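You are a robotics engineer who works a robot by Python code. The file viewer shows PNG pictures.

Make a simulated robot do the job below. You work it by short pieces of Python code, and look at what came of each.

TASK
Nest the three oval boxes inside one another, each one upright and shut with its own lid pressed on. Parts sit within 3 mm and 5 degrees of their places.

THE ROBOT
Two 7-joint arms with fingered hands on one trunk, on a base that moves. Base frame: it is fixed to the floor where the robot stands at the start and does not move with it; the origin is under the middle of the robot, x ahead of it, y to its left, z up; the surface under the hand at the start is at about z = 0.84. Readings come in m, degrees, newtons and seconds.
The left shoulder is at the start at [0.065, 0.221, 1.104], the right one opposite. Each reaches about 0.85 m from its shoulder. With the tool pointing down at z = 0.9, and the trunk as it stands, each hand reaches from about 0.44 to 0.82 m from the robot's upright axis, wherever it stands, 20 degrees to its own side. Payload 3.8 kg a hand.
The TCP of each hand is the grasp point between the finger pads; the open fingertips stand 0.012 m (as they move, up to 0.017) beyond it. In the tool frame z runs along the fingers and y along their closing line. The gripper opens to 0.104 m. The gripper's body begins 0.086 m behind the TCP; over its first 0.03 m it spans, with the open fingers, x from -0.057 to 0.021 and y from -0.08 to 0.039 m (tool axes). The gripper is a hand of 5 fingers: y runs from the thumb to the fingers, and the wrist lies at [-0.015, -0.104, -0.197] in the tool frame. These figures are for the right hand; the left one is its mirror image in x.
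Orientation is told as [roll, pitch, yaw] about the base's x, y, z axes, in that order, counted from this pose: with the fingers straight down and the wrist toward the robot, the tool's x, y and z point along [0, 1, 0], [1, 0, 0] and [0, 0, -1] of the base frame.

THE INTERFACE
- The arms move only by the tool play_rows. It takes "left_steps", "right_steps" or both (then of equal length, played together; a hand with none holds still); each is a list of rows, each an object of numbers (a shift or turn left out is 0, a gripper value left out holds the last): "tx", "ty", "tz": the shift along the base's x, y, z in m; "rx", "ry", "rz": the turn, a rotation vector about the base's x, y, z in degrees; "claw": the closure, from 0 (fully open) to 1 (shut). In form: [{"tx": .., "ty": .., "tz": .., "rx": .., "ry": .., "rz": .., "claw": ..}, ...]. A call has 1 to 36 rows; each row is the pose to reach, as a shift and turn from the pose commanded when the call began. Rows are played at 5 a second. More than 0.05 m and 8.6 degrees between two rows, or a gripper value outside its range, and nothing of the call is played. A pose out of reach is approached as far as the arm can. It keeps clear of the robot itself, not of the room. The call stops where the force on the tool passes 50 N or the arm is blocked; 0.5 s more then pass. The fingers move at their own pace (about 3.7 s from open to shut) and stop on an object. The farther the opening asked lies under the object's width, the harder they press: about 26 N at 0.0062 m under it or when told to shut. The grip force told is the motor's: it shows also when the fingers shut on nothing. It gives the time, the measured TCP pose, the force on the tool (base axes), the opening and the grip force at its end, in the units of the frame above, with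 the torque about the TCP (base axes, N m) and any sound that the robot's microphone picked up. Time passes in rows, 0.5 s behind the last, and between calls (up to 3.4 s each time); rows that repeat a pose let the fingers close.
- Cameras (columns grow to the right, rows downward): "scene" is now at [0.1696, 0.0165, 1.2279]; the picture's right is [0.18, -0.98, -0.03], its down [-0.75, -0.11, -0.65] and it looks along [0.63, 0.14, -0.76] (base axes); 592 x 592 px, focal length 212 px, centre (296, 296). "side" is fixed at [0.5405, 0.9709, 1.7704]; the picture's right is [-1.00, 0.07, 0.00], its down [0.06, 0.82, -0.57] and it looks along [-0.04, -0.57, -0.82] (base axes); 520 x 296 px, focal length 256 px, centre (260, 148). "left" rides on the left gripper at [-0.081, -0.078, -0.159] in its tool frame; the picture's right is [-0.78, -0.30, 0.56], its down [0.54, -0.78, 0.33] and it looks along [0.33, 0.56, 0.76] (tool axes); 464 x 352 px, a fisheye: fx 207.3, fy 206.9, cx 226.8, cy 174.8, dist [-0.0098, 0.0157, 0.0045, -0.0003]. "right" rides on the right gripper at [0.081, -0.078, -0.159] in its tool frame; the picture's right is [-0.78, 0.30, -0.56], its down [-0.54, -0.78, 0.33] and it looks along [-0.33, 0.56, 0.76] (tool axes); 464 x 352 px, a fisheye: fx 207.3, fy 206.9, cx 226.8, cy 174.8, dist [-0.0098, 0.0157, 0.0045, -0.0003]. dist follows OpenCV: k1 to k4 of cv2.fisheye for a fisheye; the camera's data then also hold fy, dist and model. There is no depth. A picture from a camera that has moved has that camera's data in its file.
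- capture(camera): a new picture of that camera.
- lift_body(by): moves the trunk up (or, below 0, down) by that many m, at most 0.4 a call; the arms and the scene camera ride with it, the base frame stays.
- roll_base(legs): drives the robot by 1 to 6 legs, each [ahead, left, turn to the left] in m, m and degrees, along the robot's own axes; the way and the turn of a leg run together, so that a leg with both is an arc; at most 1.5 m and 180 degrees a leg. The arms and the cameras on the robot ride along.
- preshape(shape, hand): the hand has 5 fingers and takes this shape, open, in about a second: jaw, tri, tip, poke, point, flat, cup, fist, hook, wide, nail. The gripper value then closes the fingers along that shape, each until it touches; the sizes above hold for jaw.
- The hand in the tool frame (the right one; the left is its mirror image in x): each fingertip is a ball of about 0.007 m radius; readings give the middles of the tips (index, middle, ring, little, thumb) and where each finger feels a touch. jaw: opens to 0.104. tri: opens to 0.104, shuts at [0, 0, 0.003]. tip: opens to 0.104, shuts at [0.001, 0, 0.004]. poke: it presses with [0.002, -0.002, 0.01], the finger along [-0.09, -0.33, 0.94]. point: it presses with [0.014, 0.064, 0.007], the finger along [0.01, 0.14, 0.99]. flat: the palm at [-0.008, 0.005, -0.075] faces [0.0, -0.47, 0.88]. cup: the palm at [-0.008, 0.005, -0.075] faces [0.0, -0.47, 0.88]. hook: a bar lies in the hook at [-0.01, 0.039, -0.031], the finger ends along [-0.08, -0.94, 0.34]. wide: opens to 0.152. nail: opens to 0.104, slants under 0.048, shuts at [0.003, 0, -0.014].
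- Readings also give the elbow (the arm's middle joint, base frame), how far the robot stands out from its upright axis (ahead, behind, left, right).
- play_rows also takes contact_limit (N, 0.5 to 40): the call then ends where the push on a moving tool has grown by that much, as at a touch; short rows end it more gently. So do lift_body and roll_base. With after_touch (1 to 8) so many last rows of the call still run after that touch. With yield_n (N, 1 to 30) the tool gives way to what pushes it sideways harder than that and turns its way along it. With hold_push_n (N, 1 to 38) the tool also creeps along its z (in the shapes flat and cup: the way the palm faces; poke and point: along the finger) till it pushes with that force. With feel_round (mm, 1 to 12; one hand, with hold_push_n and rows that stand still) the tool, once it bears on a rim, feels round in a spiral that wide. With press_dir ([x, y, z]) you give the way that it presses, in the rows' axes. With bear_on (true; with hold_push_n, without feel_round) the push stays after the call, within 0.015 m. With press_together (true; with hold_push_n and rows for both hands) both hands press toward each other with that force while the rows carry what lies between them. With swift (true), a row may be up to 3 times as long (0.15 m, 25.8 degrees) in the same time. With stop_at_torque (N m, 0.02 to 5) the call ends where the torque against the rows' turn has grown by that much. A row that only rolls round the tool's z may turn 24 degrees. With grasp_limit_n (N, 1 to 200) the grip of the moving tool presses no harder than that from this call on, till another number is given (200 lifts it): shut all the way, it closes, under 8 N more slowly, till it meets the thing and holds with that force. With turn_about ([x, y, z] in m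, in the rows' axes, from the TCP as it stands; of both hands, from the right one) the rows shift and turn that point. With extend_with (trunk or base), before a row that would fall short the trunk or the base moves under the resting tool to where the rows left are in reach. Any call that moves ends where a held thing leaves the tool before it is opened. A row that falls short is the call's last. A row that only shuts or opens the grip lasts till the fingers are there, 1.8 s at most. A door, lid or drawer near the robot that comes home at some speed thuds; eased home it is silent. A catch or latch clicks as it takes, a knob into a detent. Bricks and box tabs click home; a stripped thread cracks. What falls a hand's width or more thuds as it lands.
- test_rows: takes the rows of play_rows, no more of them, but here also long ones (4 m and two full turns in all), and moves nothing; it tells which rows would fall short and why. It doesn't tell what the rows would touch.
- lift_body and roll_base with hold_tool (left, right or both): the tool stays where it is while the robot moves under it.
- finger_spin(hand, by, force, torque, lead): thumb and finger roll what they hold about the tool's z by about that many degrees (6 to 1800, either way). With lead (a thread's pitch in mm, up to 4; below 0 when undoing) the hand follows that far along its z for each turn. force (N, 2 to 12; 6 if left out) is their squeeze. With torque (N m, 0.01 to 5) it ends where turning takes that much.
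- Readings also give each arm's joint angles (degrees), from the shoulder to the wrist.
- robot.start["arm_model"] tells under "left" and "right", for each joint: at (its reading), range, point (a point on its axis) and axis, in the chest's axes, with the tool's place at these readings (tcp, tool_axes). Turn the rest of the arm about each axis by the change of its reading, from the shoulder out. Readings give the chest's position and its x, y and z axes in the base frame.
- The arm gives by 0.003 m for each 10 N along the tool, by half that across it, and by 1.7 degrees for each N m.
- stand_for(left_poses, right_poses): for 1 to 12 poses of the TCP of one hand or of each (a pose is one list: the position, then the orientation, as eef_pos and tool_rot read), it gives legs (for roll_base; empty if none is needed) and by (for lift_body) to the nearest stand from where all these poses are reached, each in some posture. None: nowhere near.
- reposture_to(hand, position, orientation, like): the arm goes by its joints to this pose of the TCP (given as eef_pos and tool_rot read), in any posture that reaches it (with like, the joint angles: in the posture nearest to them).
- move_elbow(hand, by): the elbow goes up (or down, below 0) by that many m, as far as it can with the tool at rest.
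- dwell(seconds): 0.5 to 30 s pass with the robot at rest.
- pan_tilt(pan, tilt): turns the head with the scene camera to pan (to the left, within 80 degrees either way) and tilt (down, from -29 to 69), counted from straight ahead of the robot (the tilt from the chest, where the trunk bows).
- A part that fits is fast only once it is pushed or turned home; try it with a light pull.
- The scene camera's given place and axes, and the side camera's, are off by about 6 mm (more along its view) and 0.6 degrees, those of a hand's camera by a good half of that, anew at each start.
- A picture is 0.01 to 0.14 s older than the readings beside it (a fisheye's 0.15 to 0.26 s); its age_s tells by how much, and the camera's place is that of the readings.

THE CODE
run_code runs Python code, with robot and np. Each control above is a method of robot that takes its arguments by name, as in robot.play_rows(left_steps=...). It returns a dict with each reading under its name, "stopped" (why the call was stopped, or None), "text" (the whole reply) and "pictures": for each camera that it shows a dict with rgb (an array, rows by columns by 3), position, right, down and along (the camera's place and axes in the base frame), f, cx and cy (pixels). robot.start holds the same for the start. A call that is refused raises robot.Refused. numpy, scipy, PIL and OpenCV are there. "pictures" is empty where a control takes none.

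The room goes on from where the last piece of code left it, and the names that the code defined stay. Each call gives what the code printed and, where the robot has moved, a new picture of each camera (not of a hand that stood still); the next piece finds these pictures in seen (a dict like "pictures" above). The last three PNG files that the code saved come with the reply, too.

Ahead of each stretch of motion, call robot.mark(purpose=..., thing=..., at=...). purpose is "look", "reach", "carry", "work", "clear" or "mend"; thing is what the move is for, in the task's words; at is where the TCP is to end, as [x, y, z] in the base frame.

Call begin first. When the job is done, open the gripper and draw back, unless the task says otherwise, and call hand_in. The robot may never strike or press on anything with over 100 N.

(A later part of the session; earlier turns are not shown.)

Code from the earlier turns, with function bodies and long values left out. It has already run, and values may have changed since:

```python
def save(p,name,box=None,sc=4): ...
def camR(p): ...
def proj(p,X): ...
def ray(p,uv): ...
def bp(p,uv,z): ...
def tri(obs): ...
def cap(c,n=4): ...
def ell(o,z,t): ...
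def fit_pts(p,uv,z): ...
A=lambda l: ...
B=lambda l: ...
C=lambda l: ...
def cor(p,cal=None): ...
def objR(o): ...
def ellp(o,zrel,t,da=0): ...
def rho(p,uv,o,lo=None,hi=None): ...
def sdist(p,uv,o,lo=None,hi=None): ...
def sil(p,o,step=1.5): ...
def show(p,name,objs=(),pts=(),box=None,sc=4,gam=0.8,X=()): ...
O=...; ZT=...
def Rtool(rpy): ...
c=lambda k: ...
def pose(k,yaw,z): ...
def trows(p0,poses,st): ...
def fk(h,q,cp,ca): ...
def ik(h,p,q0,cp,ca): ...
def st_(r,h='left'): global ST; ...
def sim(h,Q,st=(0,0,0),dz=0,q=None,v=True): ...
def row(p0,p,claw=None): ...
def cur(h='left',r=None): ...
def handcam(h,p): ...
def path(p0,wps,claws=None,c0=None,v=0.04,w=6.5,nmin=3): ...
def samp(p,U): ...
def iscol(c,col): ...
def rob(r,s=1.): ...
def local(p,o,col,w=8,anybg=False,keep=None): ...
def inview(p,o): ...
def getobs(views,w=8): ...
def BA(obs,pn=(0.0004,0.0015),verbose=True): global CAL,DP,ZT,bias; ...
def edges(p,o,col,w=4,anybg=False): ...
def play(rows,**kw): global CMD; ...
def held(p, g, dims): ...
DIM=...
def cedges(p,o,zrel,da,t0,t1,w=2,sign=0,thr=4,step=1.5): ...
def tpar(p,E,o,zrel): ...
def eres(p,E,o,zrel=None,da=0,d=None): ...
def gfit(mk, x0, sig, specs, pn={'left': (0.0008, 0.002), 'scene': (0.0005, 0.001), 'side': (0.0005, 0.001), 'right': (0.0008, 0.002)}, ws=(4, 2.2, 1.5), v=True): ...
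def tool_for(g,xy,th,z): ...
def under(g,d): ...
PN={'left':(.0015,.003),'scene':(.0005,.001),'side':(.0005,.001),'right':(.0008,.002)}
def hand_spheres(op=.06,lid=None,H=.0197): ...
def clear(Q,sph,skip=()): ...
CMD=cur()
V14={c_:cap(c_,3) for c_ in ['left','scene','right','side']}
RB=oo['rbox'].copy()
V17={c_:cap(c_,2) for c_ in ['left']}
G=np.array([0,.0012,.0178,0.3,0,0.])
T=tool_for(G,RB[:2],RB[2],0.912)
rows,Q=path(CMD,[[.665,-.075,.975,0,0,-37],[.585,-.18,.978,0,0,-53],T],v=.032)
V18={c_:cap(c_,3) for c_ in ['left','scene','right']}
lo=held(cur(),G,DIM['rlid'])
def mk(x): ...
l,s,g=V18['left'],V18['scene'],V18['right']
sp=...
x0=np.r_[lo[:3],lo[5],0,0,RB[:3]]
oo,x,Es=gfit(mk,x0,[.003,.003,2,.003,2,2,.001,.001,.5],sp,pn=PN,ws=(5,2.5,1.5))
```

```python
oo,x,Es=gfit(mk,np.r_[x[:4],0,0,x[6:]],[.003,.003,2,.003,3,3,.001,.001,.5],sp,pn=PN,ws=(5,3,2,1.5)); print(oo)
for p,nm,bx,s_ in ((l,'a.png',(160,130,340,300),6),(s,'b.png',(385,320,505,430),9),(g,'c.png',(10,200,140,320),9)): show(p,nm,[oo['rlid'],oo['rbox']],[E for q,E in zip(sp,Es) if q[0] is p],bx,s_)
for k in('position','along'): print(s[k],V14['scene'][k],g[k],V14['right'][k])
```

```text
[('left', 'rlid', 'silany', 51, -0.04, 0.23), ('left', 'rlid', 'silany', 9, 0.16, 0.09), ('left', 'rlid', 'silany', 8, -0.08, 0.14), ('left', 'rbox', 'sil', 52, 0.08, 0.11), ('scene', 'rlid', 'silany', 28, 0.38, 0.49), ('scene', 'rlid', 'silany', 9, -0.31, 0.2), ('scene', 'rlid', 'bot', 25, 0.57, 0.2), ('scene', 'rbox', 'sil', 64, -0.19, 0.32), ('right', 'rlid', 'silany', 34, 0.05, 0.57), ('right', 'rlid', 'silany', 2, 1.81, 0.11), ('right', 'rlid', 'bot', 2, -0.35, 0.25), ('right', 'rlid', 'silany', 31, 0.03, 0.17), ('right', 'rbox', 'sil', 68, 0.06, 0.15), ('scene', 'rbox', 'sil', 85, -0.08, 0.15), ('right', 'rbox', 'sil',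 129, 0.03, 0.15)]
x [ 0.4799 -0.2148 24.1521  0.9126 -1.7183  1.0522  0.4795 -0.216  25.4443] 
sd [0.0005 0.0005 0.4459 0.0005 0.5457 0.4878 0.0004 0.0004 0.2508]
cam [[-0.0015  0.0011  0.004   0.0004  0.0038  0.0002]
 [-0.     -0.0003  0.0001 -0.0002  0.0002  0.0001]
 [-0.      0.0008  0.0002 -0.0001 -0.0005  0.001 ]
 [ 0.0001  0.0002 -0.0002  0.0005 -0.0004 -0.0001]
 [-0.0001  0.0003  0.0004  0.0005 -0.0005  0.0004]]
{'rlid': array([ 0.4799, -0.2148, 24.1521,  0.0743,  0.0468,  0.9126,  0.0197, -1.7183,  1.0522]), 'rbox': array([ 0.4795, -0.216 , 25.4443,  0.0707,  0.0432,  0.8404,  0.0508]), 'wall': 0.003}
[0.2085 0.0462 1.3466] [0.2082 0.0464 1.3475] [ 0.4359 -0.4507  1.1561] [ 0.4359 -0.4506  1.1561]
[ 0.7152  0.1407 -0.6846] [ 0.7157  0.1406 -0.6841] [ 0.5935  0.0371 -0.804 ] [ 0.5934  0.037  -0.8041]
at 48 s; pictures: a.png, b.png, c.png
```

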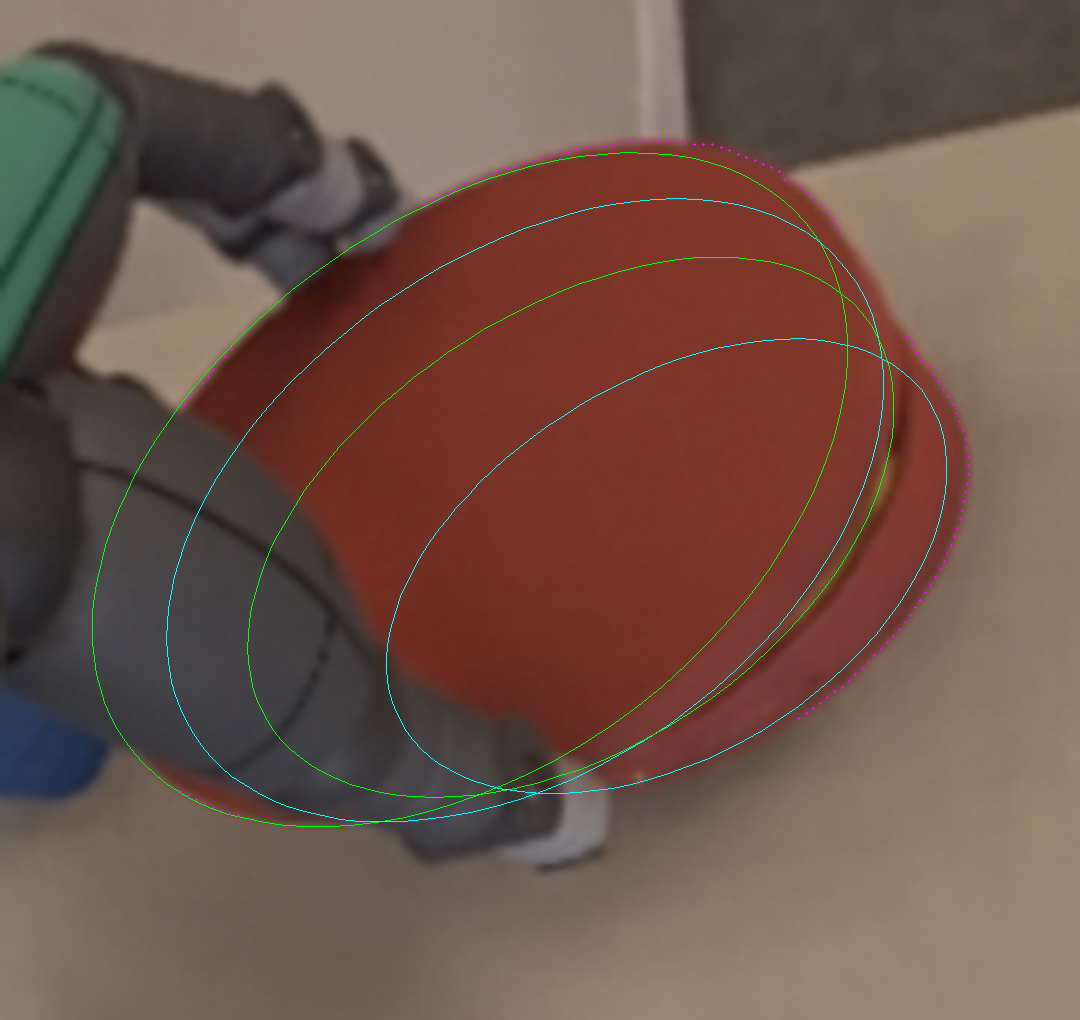

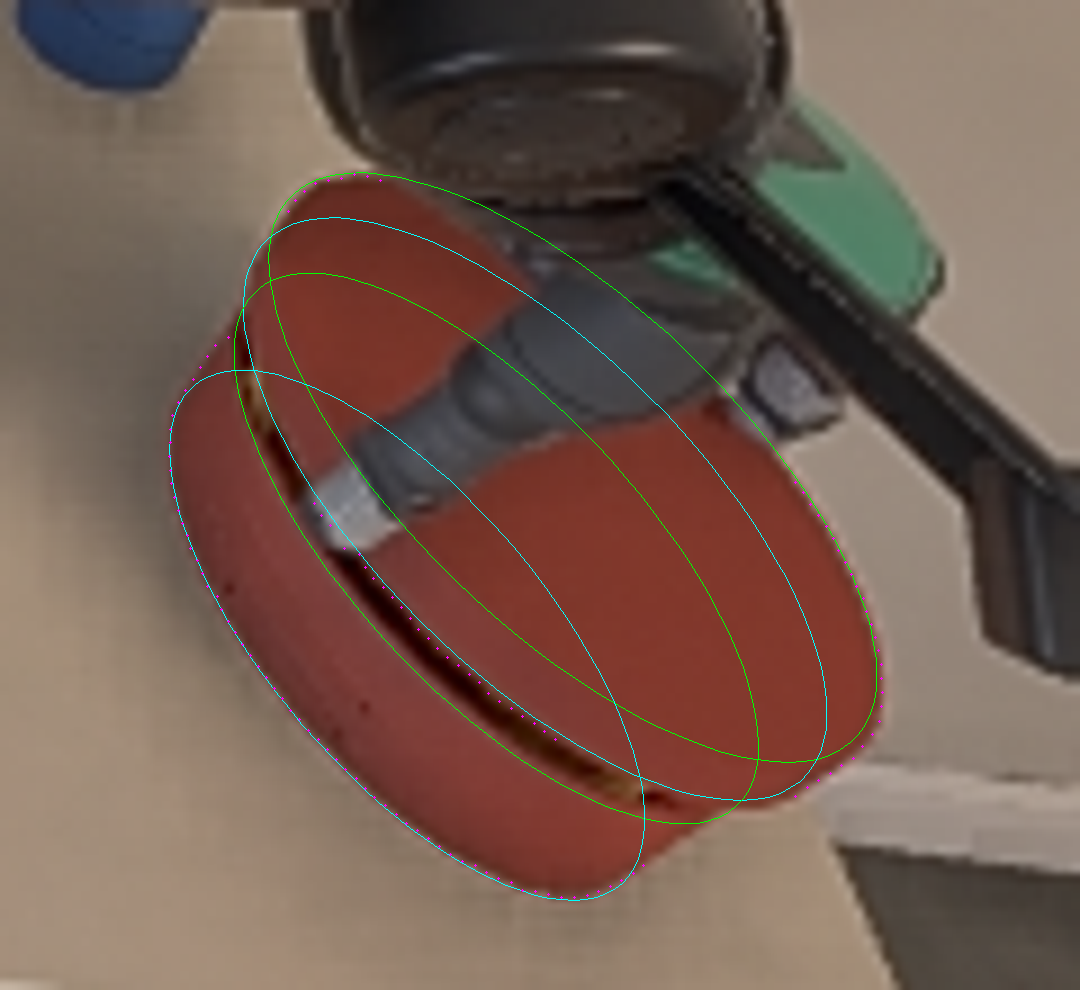

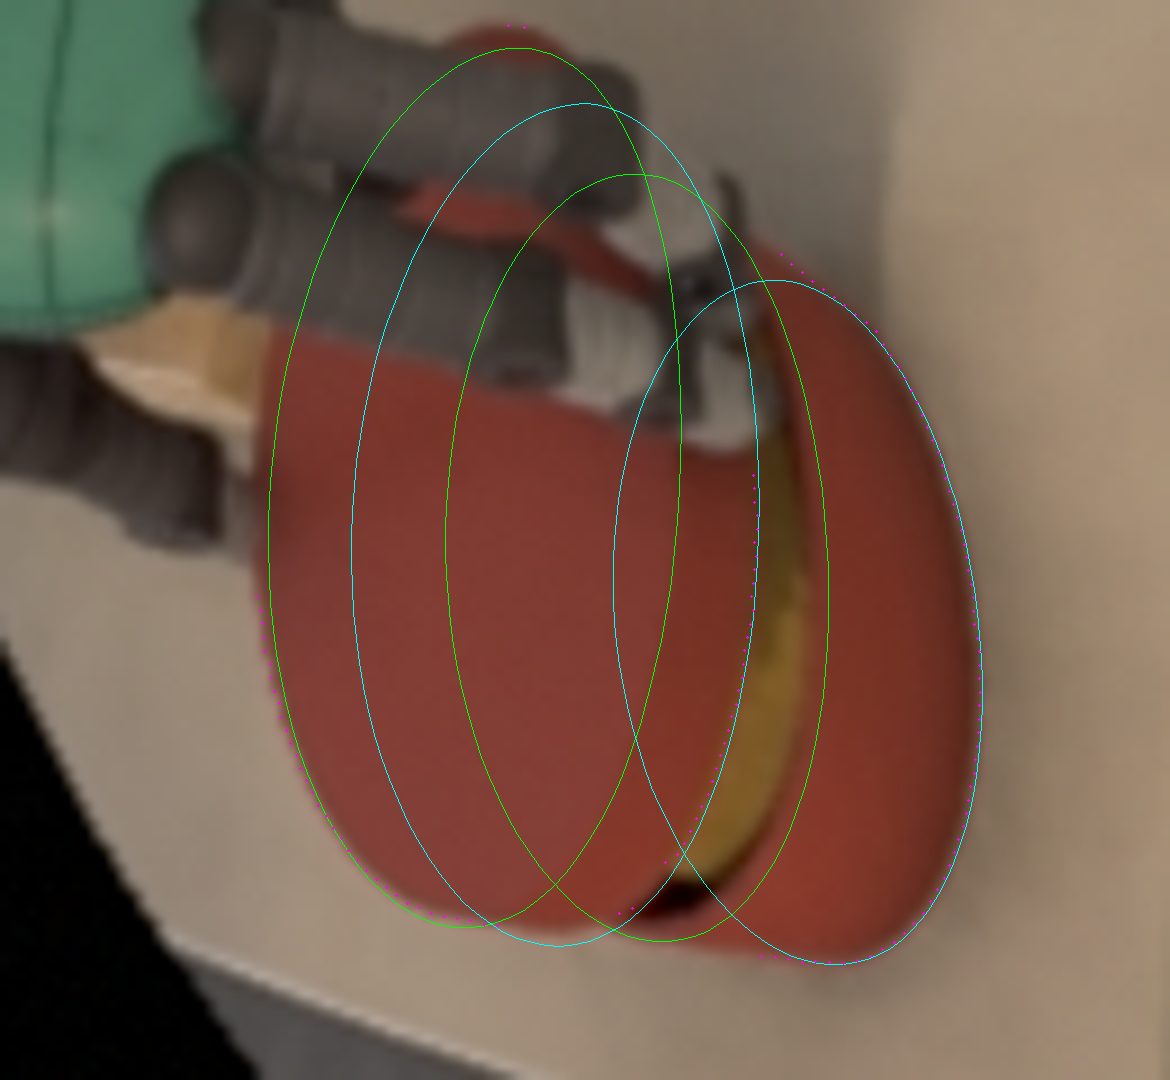

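```python
r=robot.capture(camera='left'); print(r['text'][:400])
V19={c_:cap(c_,3) for c_ in ['left','scene','right']}
for k in V19: print(k,V19[k]['position'],V18[k]['position'],np.abs(V19[k]['rgb']-V18[k]['rgb']).mean())
m={id(V18[k]):V19[k] for k in V19}; sp=[(m.get(id(q[0]),q[0]),)+q[1:] for q in sp]; l,s,g=V19['left'],V19['scene'],V19['right']
oo,x,Es=gfit(mk,np.r_[x[:4],0,0,x[6:]],[.003,.003,2,.003,3,3,.001,.001,.5],sp,pn=PN,ws=(5,3,2,1.5)); print(oo)
```

```text
taken
left [ 0.3694 -0.1775  1.088 ] [ 0.3694 -0.1775  1.088 ] 6.332971416753745
scene [0.2085 0.0462 1.3466] [0.2085 0.0462 1.3466] 0.5024789358615371
right [ 0.4359 -0.4507  1.1561] [ 0.4359 -0.4507  1.1561] 3.716349241335771
[('left', 'rlid', 'silany', 51, -0.04, 0.24), ('left', 'rlid', 'silany', 9, 0.14, 0.09), ('left', 'rlid', 'silany', 7, -0.1, 0.1), ('left', 'rbox', 'sil', 52, 0.08, 0.11), ('scene', 'rlid', 'silany', 28, 0.37, 0.5), ('scene', 'rlid', 'silany', 9, -0.36, 0.19), ('scene', 'rlid', 'bot', 25, 0.58, 0.22), ('scene', 'rbox', 'sil', 63, -0.19, 0.32), ('right', 'rlid', 'silany', 34, 0.04, 0.55), ('right', 'rlid', 'silany', 3, 1.83, 0.19), ('right', 'rlid', 'bot', 2, -0.28, 0.2), ('right', 'rlid', 'silany', 31, 0.03, 0.15), ('right', 'rbox', 'sil', 68, 0.07, 0.15), ('scene', 'rbox', 'sil', 85, -0.08, 0.15), ('right', 'rbox', 'sil', 129, 0.03, 0.15)]
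x [ 0.48   -0.2148 24.2122  0.9127 -1.689   0.935   0.4794 -0.216  25.4641] 
sd [0.0005 0.0005 0.4467 0.0005 0.5485 0.4857 0.0004 0.0004 0.2511]
cam [[-0.0016  0.0011  0.0038  0.0004  0.004   0.0001]
 [-0.     -0.0003  0.0001 -0.0002  0.0001  0.0002]
 [-0.0001  0.0008  0.0003  0.     -0.0005  0.001 ]
 [ 0.0001  0.0002 -0.0003  0.0005 -0.0004 -0.0001]
 [-0.0001  0.0003  0.0004  0.0005 -0.0005  0.0004]]
{'rlid': array([ 0.48  , -0.2148, 24.2122,  0.0743,  0.0468,  0.9127,  0.0197, -1.689 ,  0.935 ]), 'rbox': array([ 0.4794, -0.216 , 25.4641,  0.0707,  0.0432,  0.8404,  0.0508]), 'wall': 0.003}
at 48 s; pictures: none, as the robot has not moved
```

```python
sp=[(l,'rlid','silany',190,262,0),(l,'rlid','silany',292,310,0),(l,'rlid','silany',25,42,0),(l,'rbox','silany',88,192,0),(l,'rbox','in',105,175,1),
(s,'rlid','silany',175,258,0),(s,'rlid','silany',-15,15,0),(s,'rlid','bot',85,135,-1),(s,'rbox','sil',30,180,0),(s,'rbox','in',85,150,1),
(g,'rlid','silany',95,176,0),(g,'rlid','silany',-15,15,0),(g,'rlid','silany',205,260,0),(g,'rbox','sil',165,345,0)]
x1=np.r_[x[:4],0,0,x[6:]]
for pn,cs in (({'left':(.003,.004),'scene':(.003,.005),'right':(.006,.015)},'lsr'),(PN,'ls'),(PN,'lr'),(PN,'sr')):
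    oo,x,Es=gfit(mk,x1,[.003,.003,2,.003,2,2,.001,.001,.3],[q for q in sp if q[0]['cam'][0] in cs],pn=pn,ws=(5,2.5,1.5)); print(cs,'lid-box',x[:3]-x[6:9],x[3:6],'\n')
show(g,'a.png',box=(10,195,140,320),sc=9); show(V14['right'],'b.png',box=(10,195,140,320),sc=9)
```

```text
[('left', 'rlid', 'silany', 50, -0.07, 0.31), ('left', 'rlid', 'silany', 9, 0.1, 0.09), ('left', 'rlid', 'silany', 8, -0.1, 0.17), ('left', 'rbox', 'silany', 65, -0.04, 0.12), ('left', 'rbox', 'in', 15, 1.52, 0.28), ('scene', 'rlid', 'silany', 29, 0.24, 0.43), ('scene', 'rlid', 'silany', 6, -0.23, 0.16), ('scene', 'rlid', 'bot', 25, 0.36, 0.22), ('scene', 'rbox', 'sil', 60, -0.2, 0.28), ('scene', 'rbox', 'in', 28, 0.02, 0.14), ('right', 'rlid', 'silany', 36, 0.0, 0.23), ('right', 'rlid', 'silany', 5, 0.03, 0.15), ('right', 'rlid', 'silany', 31, -0.01, 0.18), ('right', 'rbox', 'sil', 71, 0.02, 0.12)]
x [ 0.4799 -0.2154 24.9928  0.9123 -2.4173 -0.1848  0.479  -0.216  25.5939] 
sd [0.0009 0.0009 0.4725 0.0007 0.6494 0.5237 0.0009 0.0009 0.254 ]
cam [[-0.0022  0.      0.0036  0.0032  0.0014  0.0003]
 [-0.0005 -0.0035 -0.0003  0.0045 -0.0001 -0.0017]
 [-0.0044  0.0103  0.0007 -0.0137 -0.0113 -0.0092]]
lsr lid-box [ 0.0009  0.0006 -0.6011] [ 0.9123 -2.4173 -0.1848] 

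[('left', 'rlid', 'silany', 51, -0.11, 0.37), ('left', 'rlid', 'silany', 9, 0.1, 0.1), ('left', 'rlid', 'silany', 8, 0.05, 0.22), ('left', 'rbox', 'silany', 66, 0.01, 0.13), ('left', 'rbox', 'in', 8, 1.54, 0.25), ('scene', 'rlid', 'silany', 29, 0.19, 0.43), ('scene', 'rlid', 'silany', 6, -0.24, 0.2), ('scene', 'rlid', 'bot', 26, 0.18, 0.29), ('scene', 'rbox', 'sil', 60, -0.22, 0.28), ('scene', 'rbox', 'in', 28, 0.12, 0.14)]
x [ 0.4793 -0.2154 24.6975  0.9116 -3.0869 -0.3048  0.4788 -0.2159 25.4462] 
sd [0.001  0.0008 1.061  0.0012 0.7418 1.1284 0.0006 0.0006 0.2665]
cam [[-0.0014  0.0006  0.0038  0.0016  0.0024 -0.0007]
 [-0.0001 -0.     -0.      0.0003  0.     -0.0001]]
ls lid-box [ 0.0005  0.0005 -0.7488] [ 0.9116 -3.0869 -0.3048] 

[('left', 'rlid', 'silany', 50, -0.01, 0.17), ('left', 'rlid', 'silany', 8, -0.01, 0.09), ('left', 'rlid', 'silany', 7, 0.08, 0.06), ('left', 'rbox', 'silany', 64, -0.31, 0.25), ('left', 'rbox', 'in', 37, 0.75, 0.24), ('right', 'rlid', 'silany', 36, 0.04, 0.09), ('right', 'rlid', 'silany', 4, 0.15, 0.05), ('right', 'rlid', 'silany', 32, 0.02, 0.13), ('right', 'rbox', 'sil', 71, 0.01, 0.14)]
x [ 0.4809 -0.2155 25.3677  0.9163 -0.0575  0.358   0.4788 -0.2159 25.2566] 
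sd [0.0007 0.0007 0.4701 0.0006 0.5417 0.5027 0.0007 0.0007 0.2524]
cam [[-0.0052 -0.0014 -0.      0.0038 -0.0028 -0.0011]
 [-0.0001  0.0005  0.0001  0.0011 -0.      0.001 ]]
lr lid-box [0.0021 0.0004 0.1111] [ 0.9163 -0.0575  0.358 ] 

[('scene', 'rlid', 'silany', 29, 0.21, 0.22), ('scene', 'rlid', 'silany', 6, -0.44, 0.53), ('scene', 'rlid', 'bot', 26, 0.31, 0.3), ('scene', 'rbox', 'sil', 60, -0.19, 0.24), ('scene', 'rbox', 'in', 28, 0.16, 0.13), ('right', 'rlid', 'silany', 35, -0.2, 0.48), ('right', 'rlid', 'silany', 22, -0.05, 0.33), ('right', 'rbox', 'sil', 70, 0.08, 0.19)]
x [ 0.4787 -0.2136 27.0692  0.9124 -1.2826  1.115   0.4795 -0.216  25.5764] 
sd [0.0006 0.0007 0.9937 0.0005 0.5891 0.8198 0.0006 0.0006 0.2623]
cam [[ 0.     -0.0002  0.0001 -0.0001  0.0002  0.0001]
 [ 0.0002  0.0007 -0.     -0.0003 -0.0002  0.0009]]
sr lid-box [-0.0008  0.0024  1.4928] [ 0.9124 -1.2826  1.115 ]
at 48 s; pictures: a.png, b.png
```

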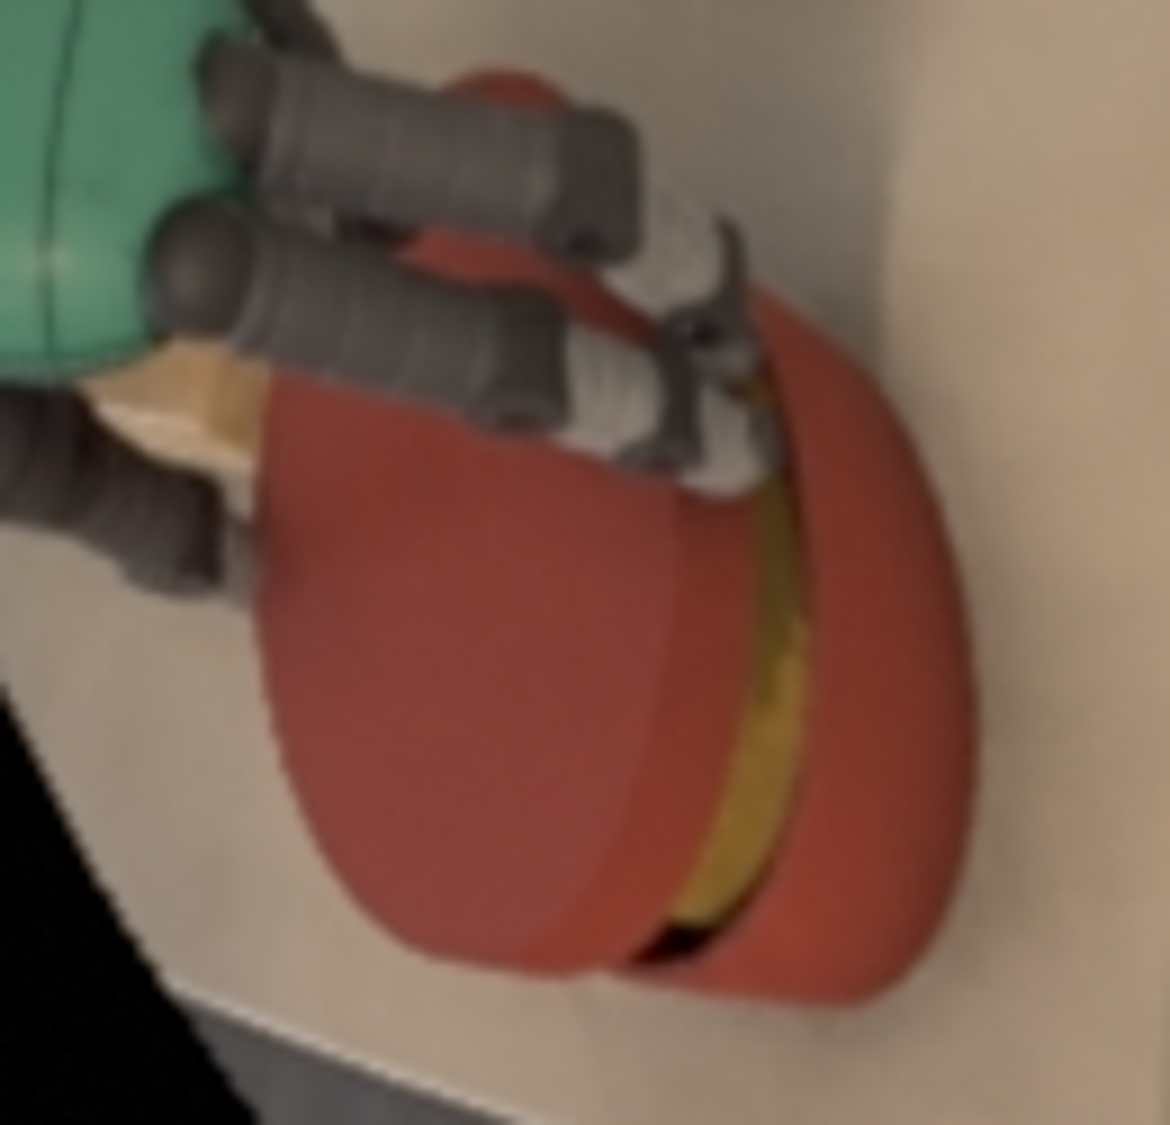

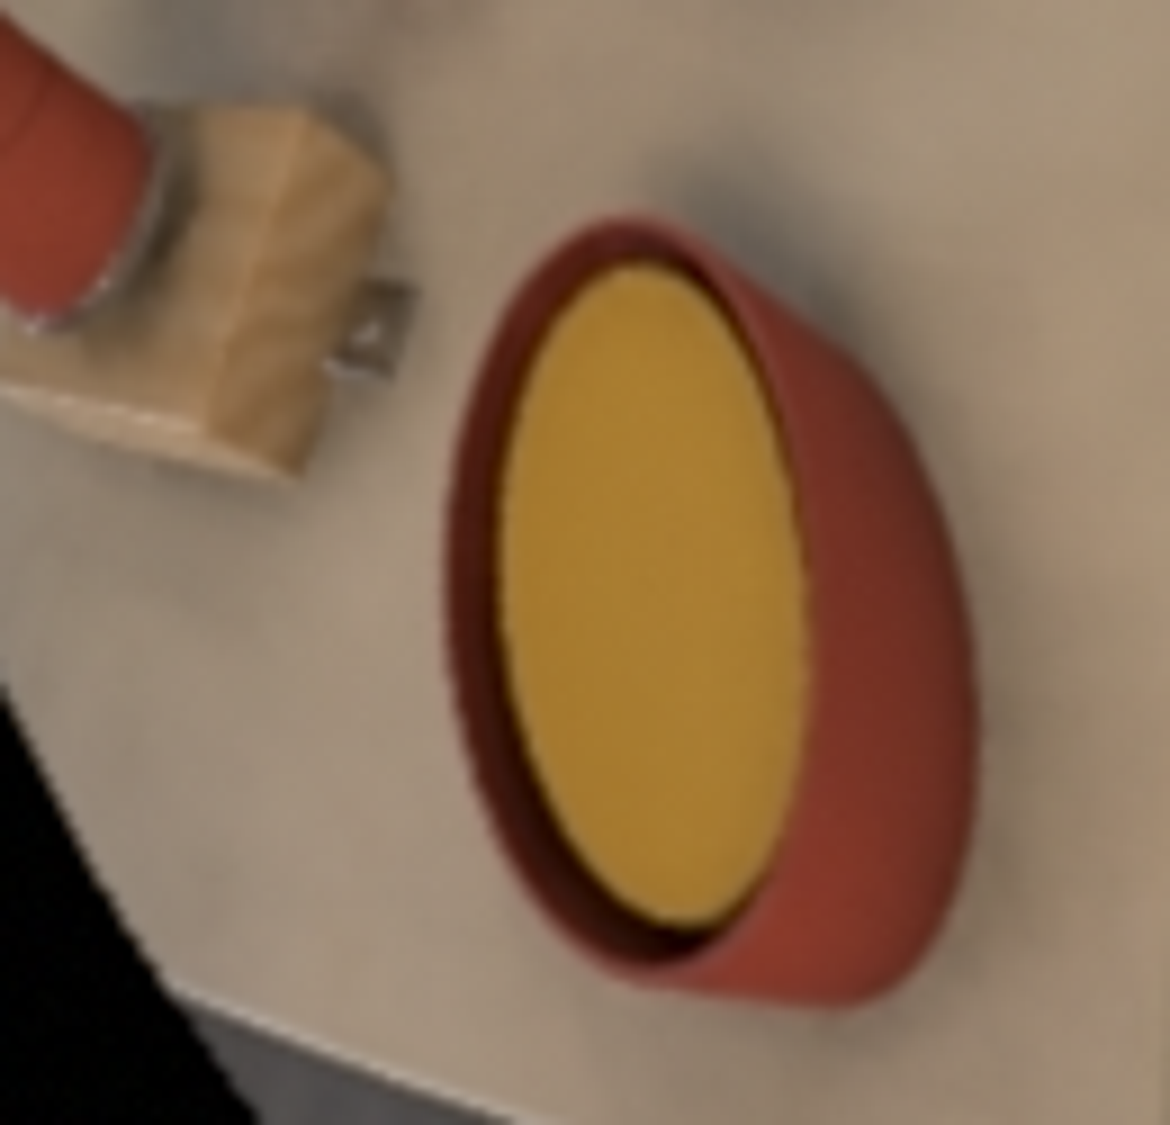

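```python
def rest(cs=('left','scene','right')):
    r=robot.dwell(seconds=0.5); st_(r); print(r.get('left_touch'),r.get('left_mean force'),r.get('heard')); return {c_:cap(c_,3) for c_ in cs}
V20=rest(); P20=cur()
m={id(V19[k]):V20[k] for k in V20}; sp=[(m.get(id(q[0]),q[0]),)+q[1:] for q in sp if not(q[2]=='in' and q[0]['cam']=='left')]; l,s,g=V20['left'],V20['scene'],V20['right']
oo,x,Es=gfit(mk,x1,[.003,.003,2,.003,2,2,.001,.001,.3],sp,pn=PN,ws=(5,2.5,1.5)); print('lid-box',x[:3]-x[6:9],x[3:6],'\n')
```

```text
t 48.8 stopped None | pos [0.4771, -0.2141, 0.9308] rot [0.2, -0.4, -64.7] F [-0.1, 0.8, -0.9] T [0.01, -0.01, 0.0] w 0.092 gf 25.8 
 q [79.3, -1.6, -89.2, 85.4, 58.4, -55.8, 27.3] elbow [0.3975, 0.2158, 1.1343] chest [0.0774, 0.0308, 1.2141]
[[-0.0087, 0.0465, -0.0011], [0.0081, 0.0465, 0.0033], None, None, [0.0004, -0.0458, -0.0022]] [0.03, -0.05, 0.03] None
[('left', 'rlid', 'silany', 50, 0.01, 0.14), ('left', 'rlid', 'silany', 9, -0.08, 0.1), ('left', 'rlid', 'silany', 7, -0.0, 0.07), ('left', 'rbox', 'silany', 64, 0.03, 0.17), ('scene', 'rlid', 'silany', 29, 0.03, 0.16), ('scene', 'rlid', 'silany', 7, -0.01, 0.14), ('scene', 'rlid', 'bot', 25, 0.3, 0.27), ('scene', 'rbox', 'sil', 60, -0.14, 0.12), ('scene', 'rbox', 'in', 28, 0.19, 0.13), ('right', 'rlid', 'silany', 36, 0.08, 0.09), ('right', 'rlid', 'silany', 6, 0.47, 0.15), ('right', 'rlid', 'silany', 29, 0.09, 0.14), ('right', 'rbox', 'sil', 72, 0.02, 0.1)]
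x [ 0.4777 -0.2147 24.896   0.913  -0.3665  0.4664  0.4797 -0.216  25.4357] 
sd [0.0005 0.0006 0.4061 0.0004 0.4484 0.4542 0.0005 0.0006 0.2374]
cam [[ 0.0001  0.0006  0.0007 -0.0003  0.0006 -0.0009]
 [ 0.0002 -0.     -0.0002  0.0002 -0.0003 -0.    ]
 [-0.0004  0.0003  0.0007  0.     -0.0007  0.0007]]
lid-box [-0.002   0.0013 -0.5397] [ 0.913  -0.3665  0.4664]
at 49 s; pictures: scene, side
```

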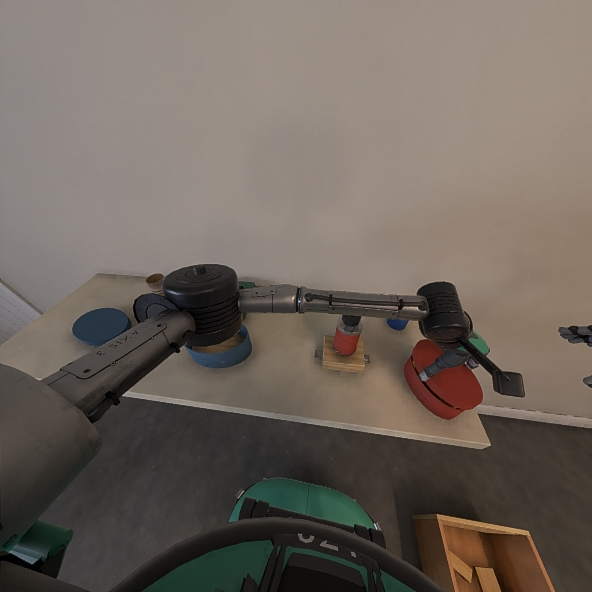

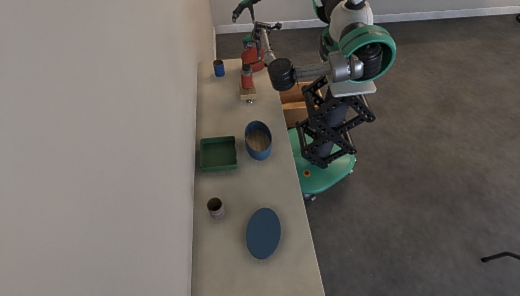

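```python
CMD=cur(); d=dict(tx=.002,ty=-.0012,rx=.3,ry=-.35,rz=.45)
r=play([{**{k:v*f for k,v in d.items()},'tz':-z} for f,z in ((.5,.004),(.9,.01),(1,.015),(1,.018))])
V21=rest(); l,s,g=V21['left'],V21['scene'],V21['right']
sp=[(l,'rlid','silany',195,262,0),(l,'rlid','silany',292,310,0),(l,'rlid','silany',25,42,0),(l,'rbox','silany',88,185,0),
(s,'rlid','silany',175,258,0),(s,'rlid','silany',0,20,0),(s,'rbox','sil',30,175,0),
(g,'rlid','silany',95,176,0),(g,'rlid','top',195,245,-1),(g,'rbox','sil',180,330,0)]
x1=x.copy(); x1[:3]=x[6:9]; x1[3]-=.018; x1[4:6]=0
oo,x,Es=gfit(mk,x1,[.002,.002,.6,.0007,.5,.5,.0005,.0005,.3],sp,pn=PN,ws=(3,2,1.5)); print('lid-box',x[:3]-x[6:9],x[3:6],'\n')
for p,nm,bx,s_ in ((l,'a.png',(160,130,340,300),6),(s,'b.png',(385,320,505,430),8),(g,'c.png',(10,200,140,320),8)): show(p,nm,[oo['rlid'],oo['rbox']],[E for q,E in zip(sp,Es) if q[0] is p],bx,s_)
```

```text
t 50.2 stopped None | pos [0.4799, -0.2155, 0.9128] rot [0.8, -0.4, -64.2] F [-0.3, 0.3, 0.2] T [0.0, 0.01, 0.02] w 0.092 gf 25.4 
 q [77.7, -2.0, -90.5, 84.2, 56.1, -54.4, 27.9] elbow [0.3956, 0.2111, 1.1271] chest [0.0774, 0.0308, 1.2141]
 cmd [  0.4791  -0.2153   0.9128   0.6451  -0.2801 -64.2526] tips [[-0.0089, 0.0511, 0.0036], [0.0092, 0.0505, 0.0029], [-0.0011, -0.0517, 0.0045]]
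{'left_touch': [[-0.009, 0.0472, -0.0014], [0.0085, 0.0477, 0.0037], None, None, [0.0001, -0.0464, -0.0019]], "left joints allow a turn about the tool's z of": [70.0, -70.0]}
t 50.7 stopped None | pos [0.4798, -0.2156, 0.9129] rot [0.7, -0.5, -64.2] F [-0.4, 0.0, -1.3] T [0.03, -0.01, 0.0] w 0.092 gf 26.3 
 q [77.7, -2.0, -90.5, 84.3, 56.1, -54.4, 27.9] elbow [0.3956, 0.2111, 1.1271] chest [0.0774, 0.0308, 1.2141]
[[-0.0094, 0.0471, -0.0013], [0.0081, 0.0467, 0.0042], None, None, [0.0002, -0.0469, -0.0017]] [-0.28, 0.06, -0.25] None
[('left', 'rlid', 'silany', 47, -0.01, 0.17), ('left', 'rlid', 'silany', 9, -0.01, 0.09), ('left', 'rlid', 'silany', 5, -0.06, 0.02), ('left', 'rbox', 'silany', 68, 0.05, 0.22), ('scene', 'rlid', 'silany', 29, -0.04, 0.1), ('scene', 'rlid', 'silany', 4, -0.15, 0.05), ('scene', 'rbox', 'sil', 59, -0.01, 0.11), ('right', 'rlid', 'silany', 35, 0.05, 0.08), ('right', 'rlid', 'top', 5, -0.04, 0.23), ('right', 'rbox', 'sil', 60, 0.03, 0.14)]
x [ 0.4794 -0.2155 25.0993  0.8953 -0.0257  0.0638  0.4797 -0.216  25.4588] 
sd [0.0004 0.0005 0.351  0.0004 0.377  0.3773 0.0004 0.0004 0.2458]
cam [[ 0.0009 -0.      0.0012 -0.0005  0.0001 -0.0003]
 [ 0.      0.0001 -0.0001  0.0003 -0.0002 -0.0001]
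 [ 0.      0.      0.0004 -0.0001 -0.0004  0.0002]]
lid-box [-0.0004  0.0004 -0.3595] [ 0.8953 -0.0257  0.0638]
at 51 s; pictures: scene, left, side, a.png, b.png, c.png
```

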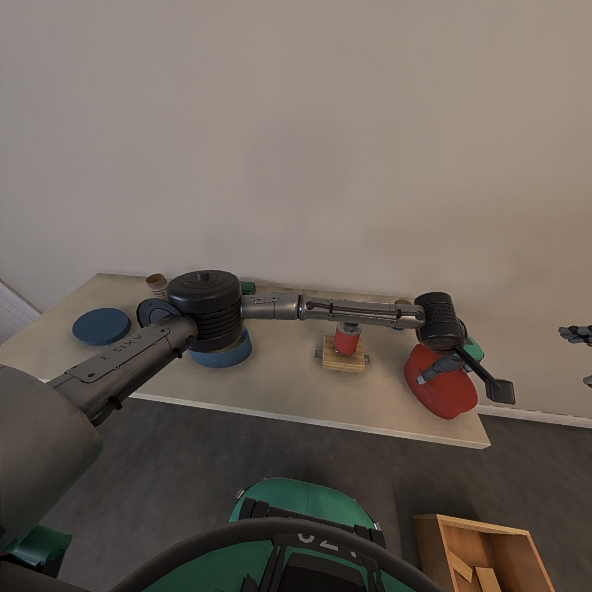

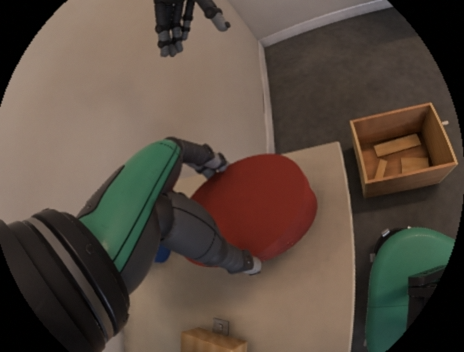

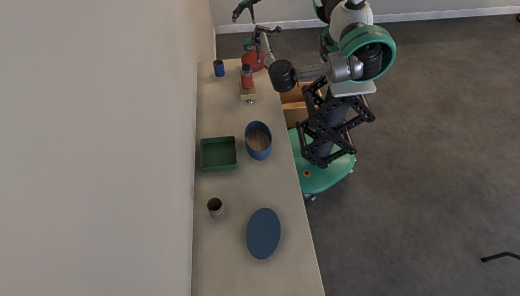

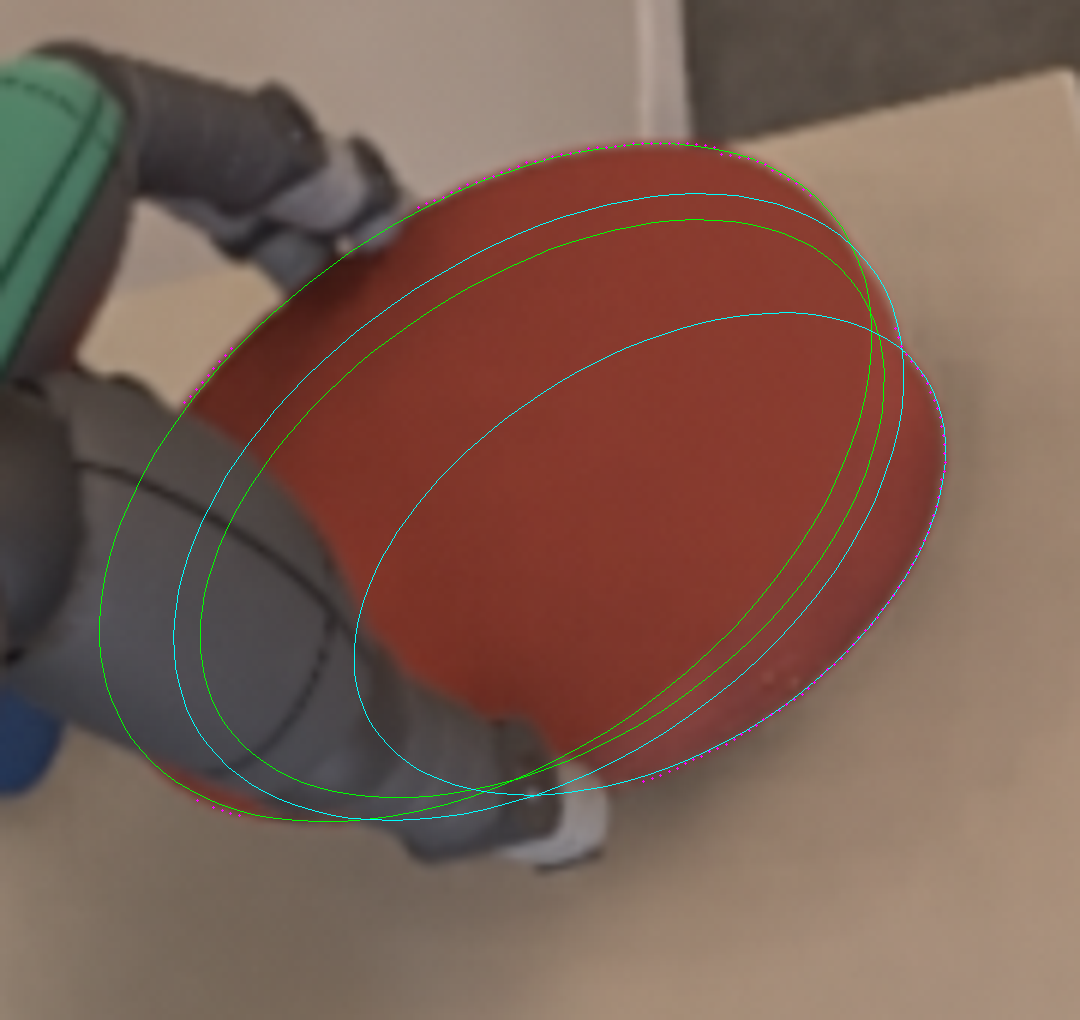

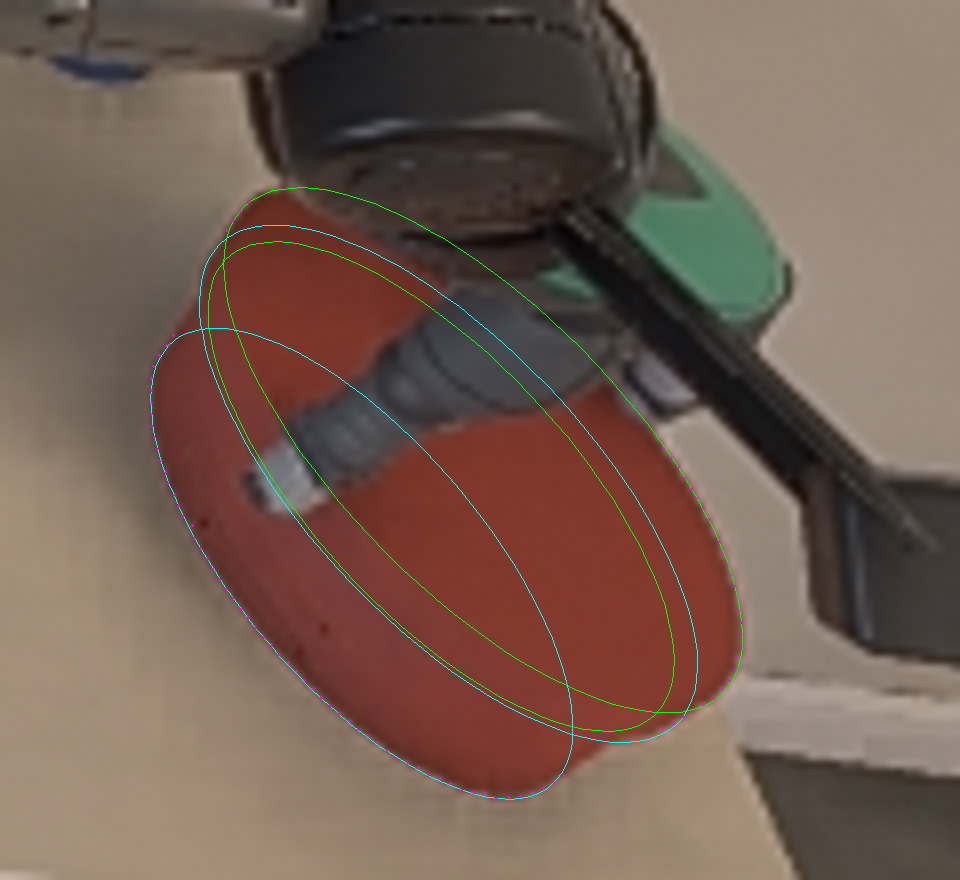

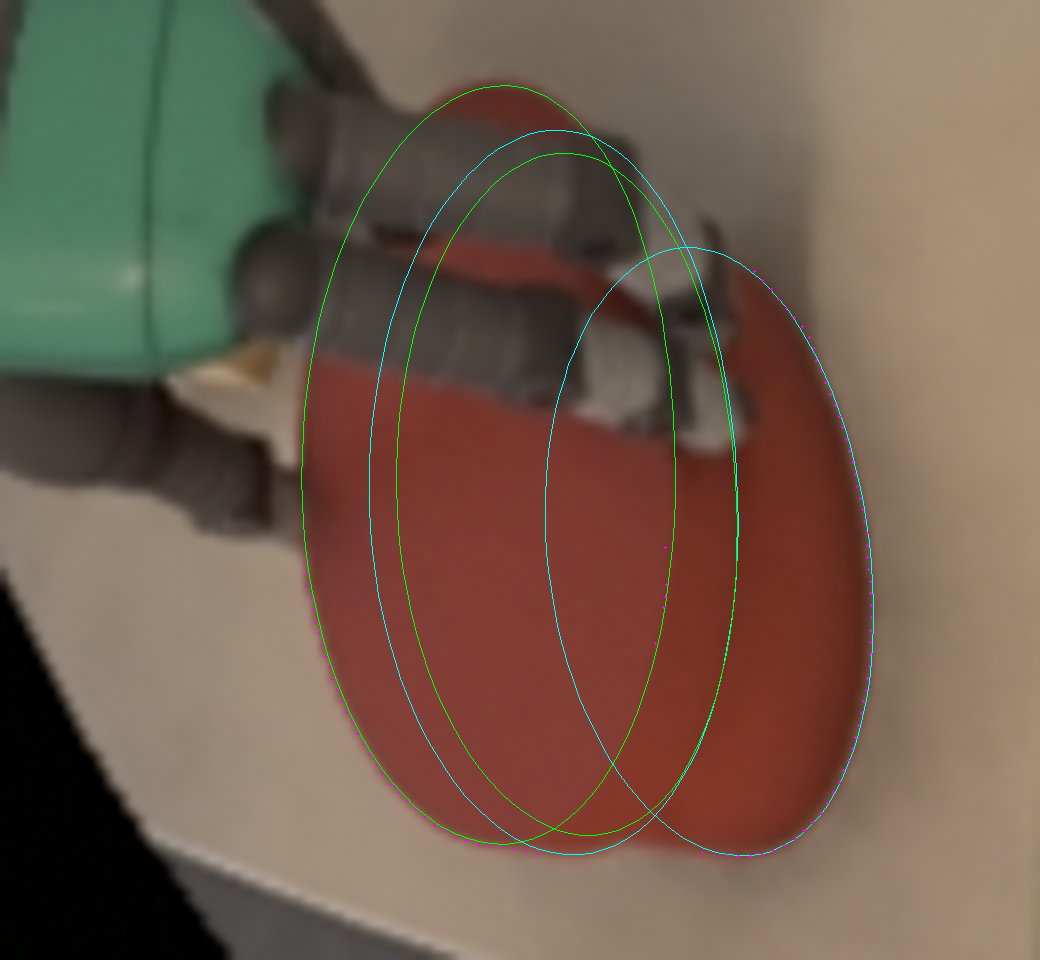

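```python
RB=oo['rbox'].copy(); z0=cur()[2]
robot.mark(purpose='work',thing='lid of the middle (red) box: press it on',at=[0.48,-0.216,0.893])
r=play([dict(tx=.0002,ty=-.0004,tz=-z,rz=.3) for z in (.002,.004,.006,.008,.011,.014,.016,.018,.020,.022)],contact_limit=4)
print('sank',z0-cur()[2])
if z0-cur()[2]>0.016:
    r=play([dict(tz=0)]*6,hold_push_n=18)
```

```text
t 53.3 stopped stopped in row 10 (left hand): the force on the tool changed by as much as was asked; the commanded pose now lies on the row's line, as far along as the tool got | pos [0.4802, -0.2159, 0.8933] rot [0.8, -0.5, -64.3] F [0.1, -0.3, 0.4] T [0.02, -0.01, -0.01] w 0.092 gf 26.1 
 q [75.9, -2.4, -91.5, 82.7, 54.6, -52.8, 27.6] elbow [0.3943, 0.2079, 1.118] chest [0.0773, 0.0308, 1.2141]
 cmd [  0.4793  -0.2157   0.8908   0.6451  -0.2801 -63.9526] tips [[-0.0089, 0.0511, 0.0036], [0.0086, 0.0506, 0.0049], [-0.0011, -0.0517, 0.0045]]
{'left_touch': [[-0.0089, 0.0466, -0.0002], [0.0083, 0.0468, 0.0038], None, None, [0.0003, -0.0467, -0.0033]], "left joints allow a turn about the tool's z of": [70.0, -70.0], 'stopped in row 10 (left hand)': "the force on the tool changed by as much as was asked; the commanded pose now lies on the row's line, as far along as the tool got"}
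sank 0.019600000000000062
t 54.7 stopped None | pos [0.4791, -0.2171, 0.892] rot [0.7, -0.9, -64.2] F [0.3, 0.9, 19.1] T [0.11, 0.03, 0.01] w 0.0916 gf 26.2 
 q [75.4, -2.6, -91.6, 82.3, 54.1, -52.3, 27.5] elbow [0.3955, 0.2082, 1.1156] chest [0.0769, 0.0309, 1.2146]
 cmd [  0.4793  -0.2157   0.8908   0.6451  -0.2801 -63.9526] tips [[-0.0089, 0.0511, 0.0036], [0.0086, 0.0506, 0.0049], [-0.0011, -0.0517, 0.0045]]
{'left_mean force': [0.0, 0.34, 13.24], 'left_touch': [[-0.0076, 0.0452, -0.0012], [0.0087, 0.0456, 0.0036], None, None, [-0.0006, -0.0473, -0.0042]], 'right_mean force': [0.03, -0.04, -0.24], "left joints allow a turn about the tool's z of": [70.0, -70.0], 'heard': 'snap'}
at 55 s; pictures: scene, left, side
```

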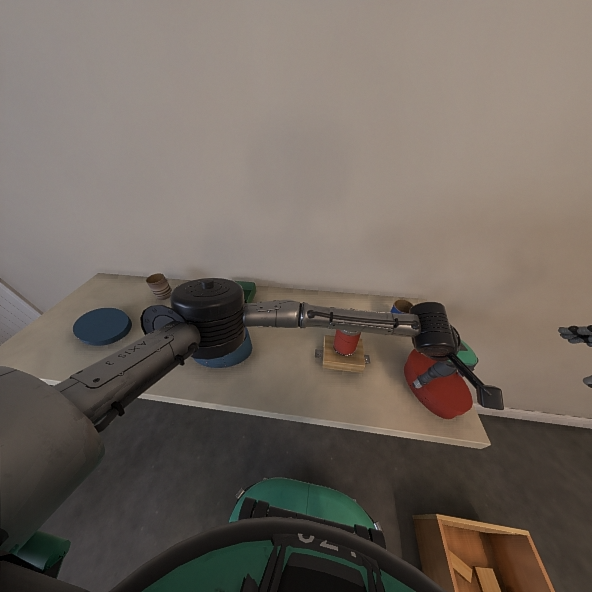

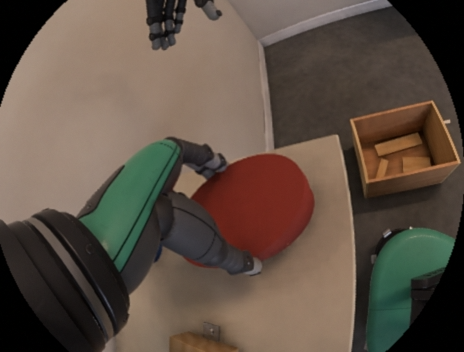

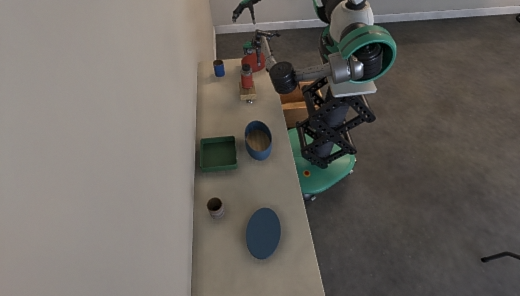

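```python
bb=O['bbox']; robot.mark(purpose='carry',thing='middle (red) box, shut, with the small box inside',at=[float(bb[0]),float(bb[1]),0.917])
r=play([dict(tz=z) for z in (.003,.007,.012,.019,.028,.037,.043)])
V22={c_:cap(c_,2) for c_ in ['left','scene','right']}
G=np.array([0,.0003,.0172,0.5,0,0.])
lo=held(cur(),G,DIM['rlid']); print(lo); bo=held(cur(),under(G,.035),DIM['rbox'])
show(V22['scene'],'b.png',[lo,bo],box=(385,320,505,430),sc=8)
show(V22['right'],'c.png',[lo,bo],box=(10,200,140,320),sc=8)
```

```text
t 56.5 stopped None | pos [0.4809, -0.2166, 0.926] rot [0.5, -0.6, -64.2] F [0.8, 0.1, -1.7] T [-0.01, 0.01, -0.04] w 0.0916 gf 26.1 
 q [78.0, -2.0, -88.7, 84.8, 56.6, -56.3, 27.2] elbow [0.3956, 0.2102, 1.1278] chest [0.0786, 0.0295, 1.2156]
 cmd [  0.4793  -0.2157   0.9338   0.6451  -0.2801 -63.9526] tips [[-0.0088, 0.0509, 0.0054], [0.0086, 0.0506, 0.0049], [-0.0011, -0.0517, 0.0045]]
{'left_touch': [[-0.0078, 0.0456, 0.0001], [0.0076, 0.0466, 0.0039], None, None, [0.0002, -0.0474, -0.0031]], "left joints allow a turn about the tool's z of": [70.0, -70.0]}
[ 0.4812 -0.217  25.8048  0.0743  0.0468  0.9088  0.0197  0.1276 -0.4937]
at 56 s; pictures: scene, left, side, b.png, c.png
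```

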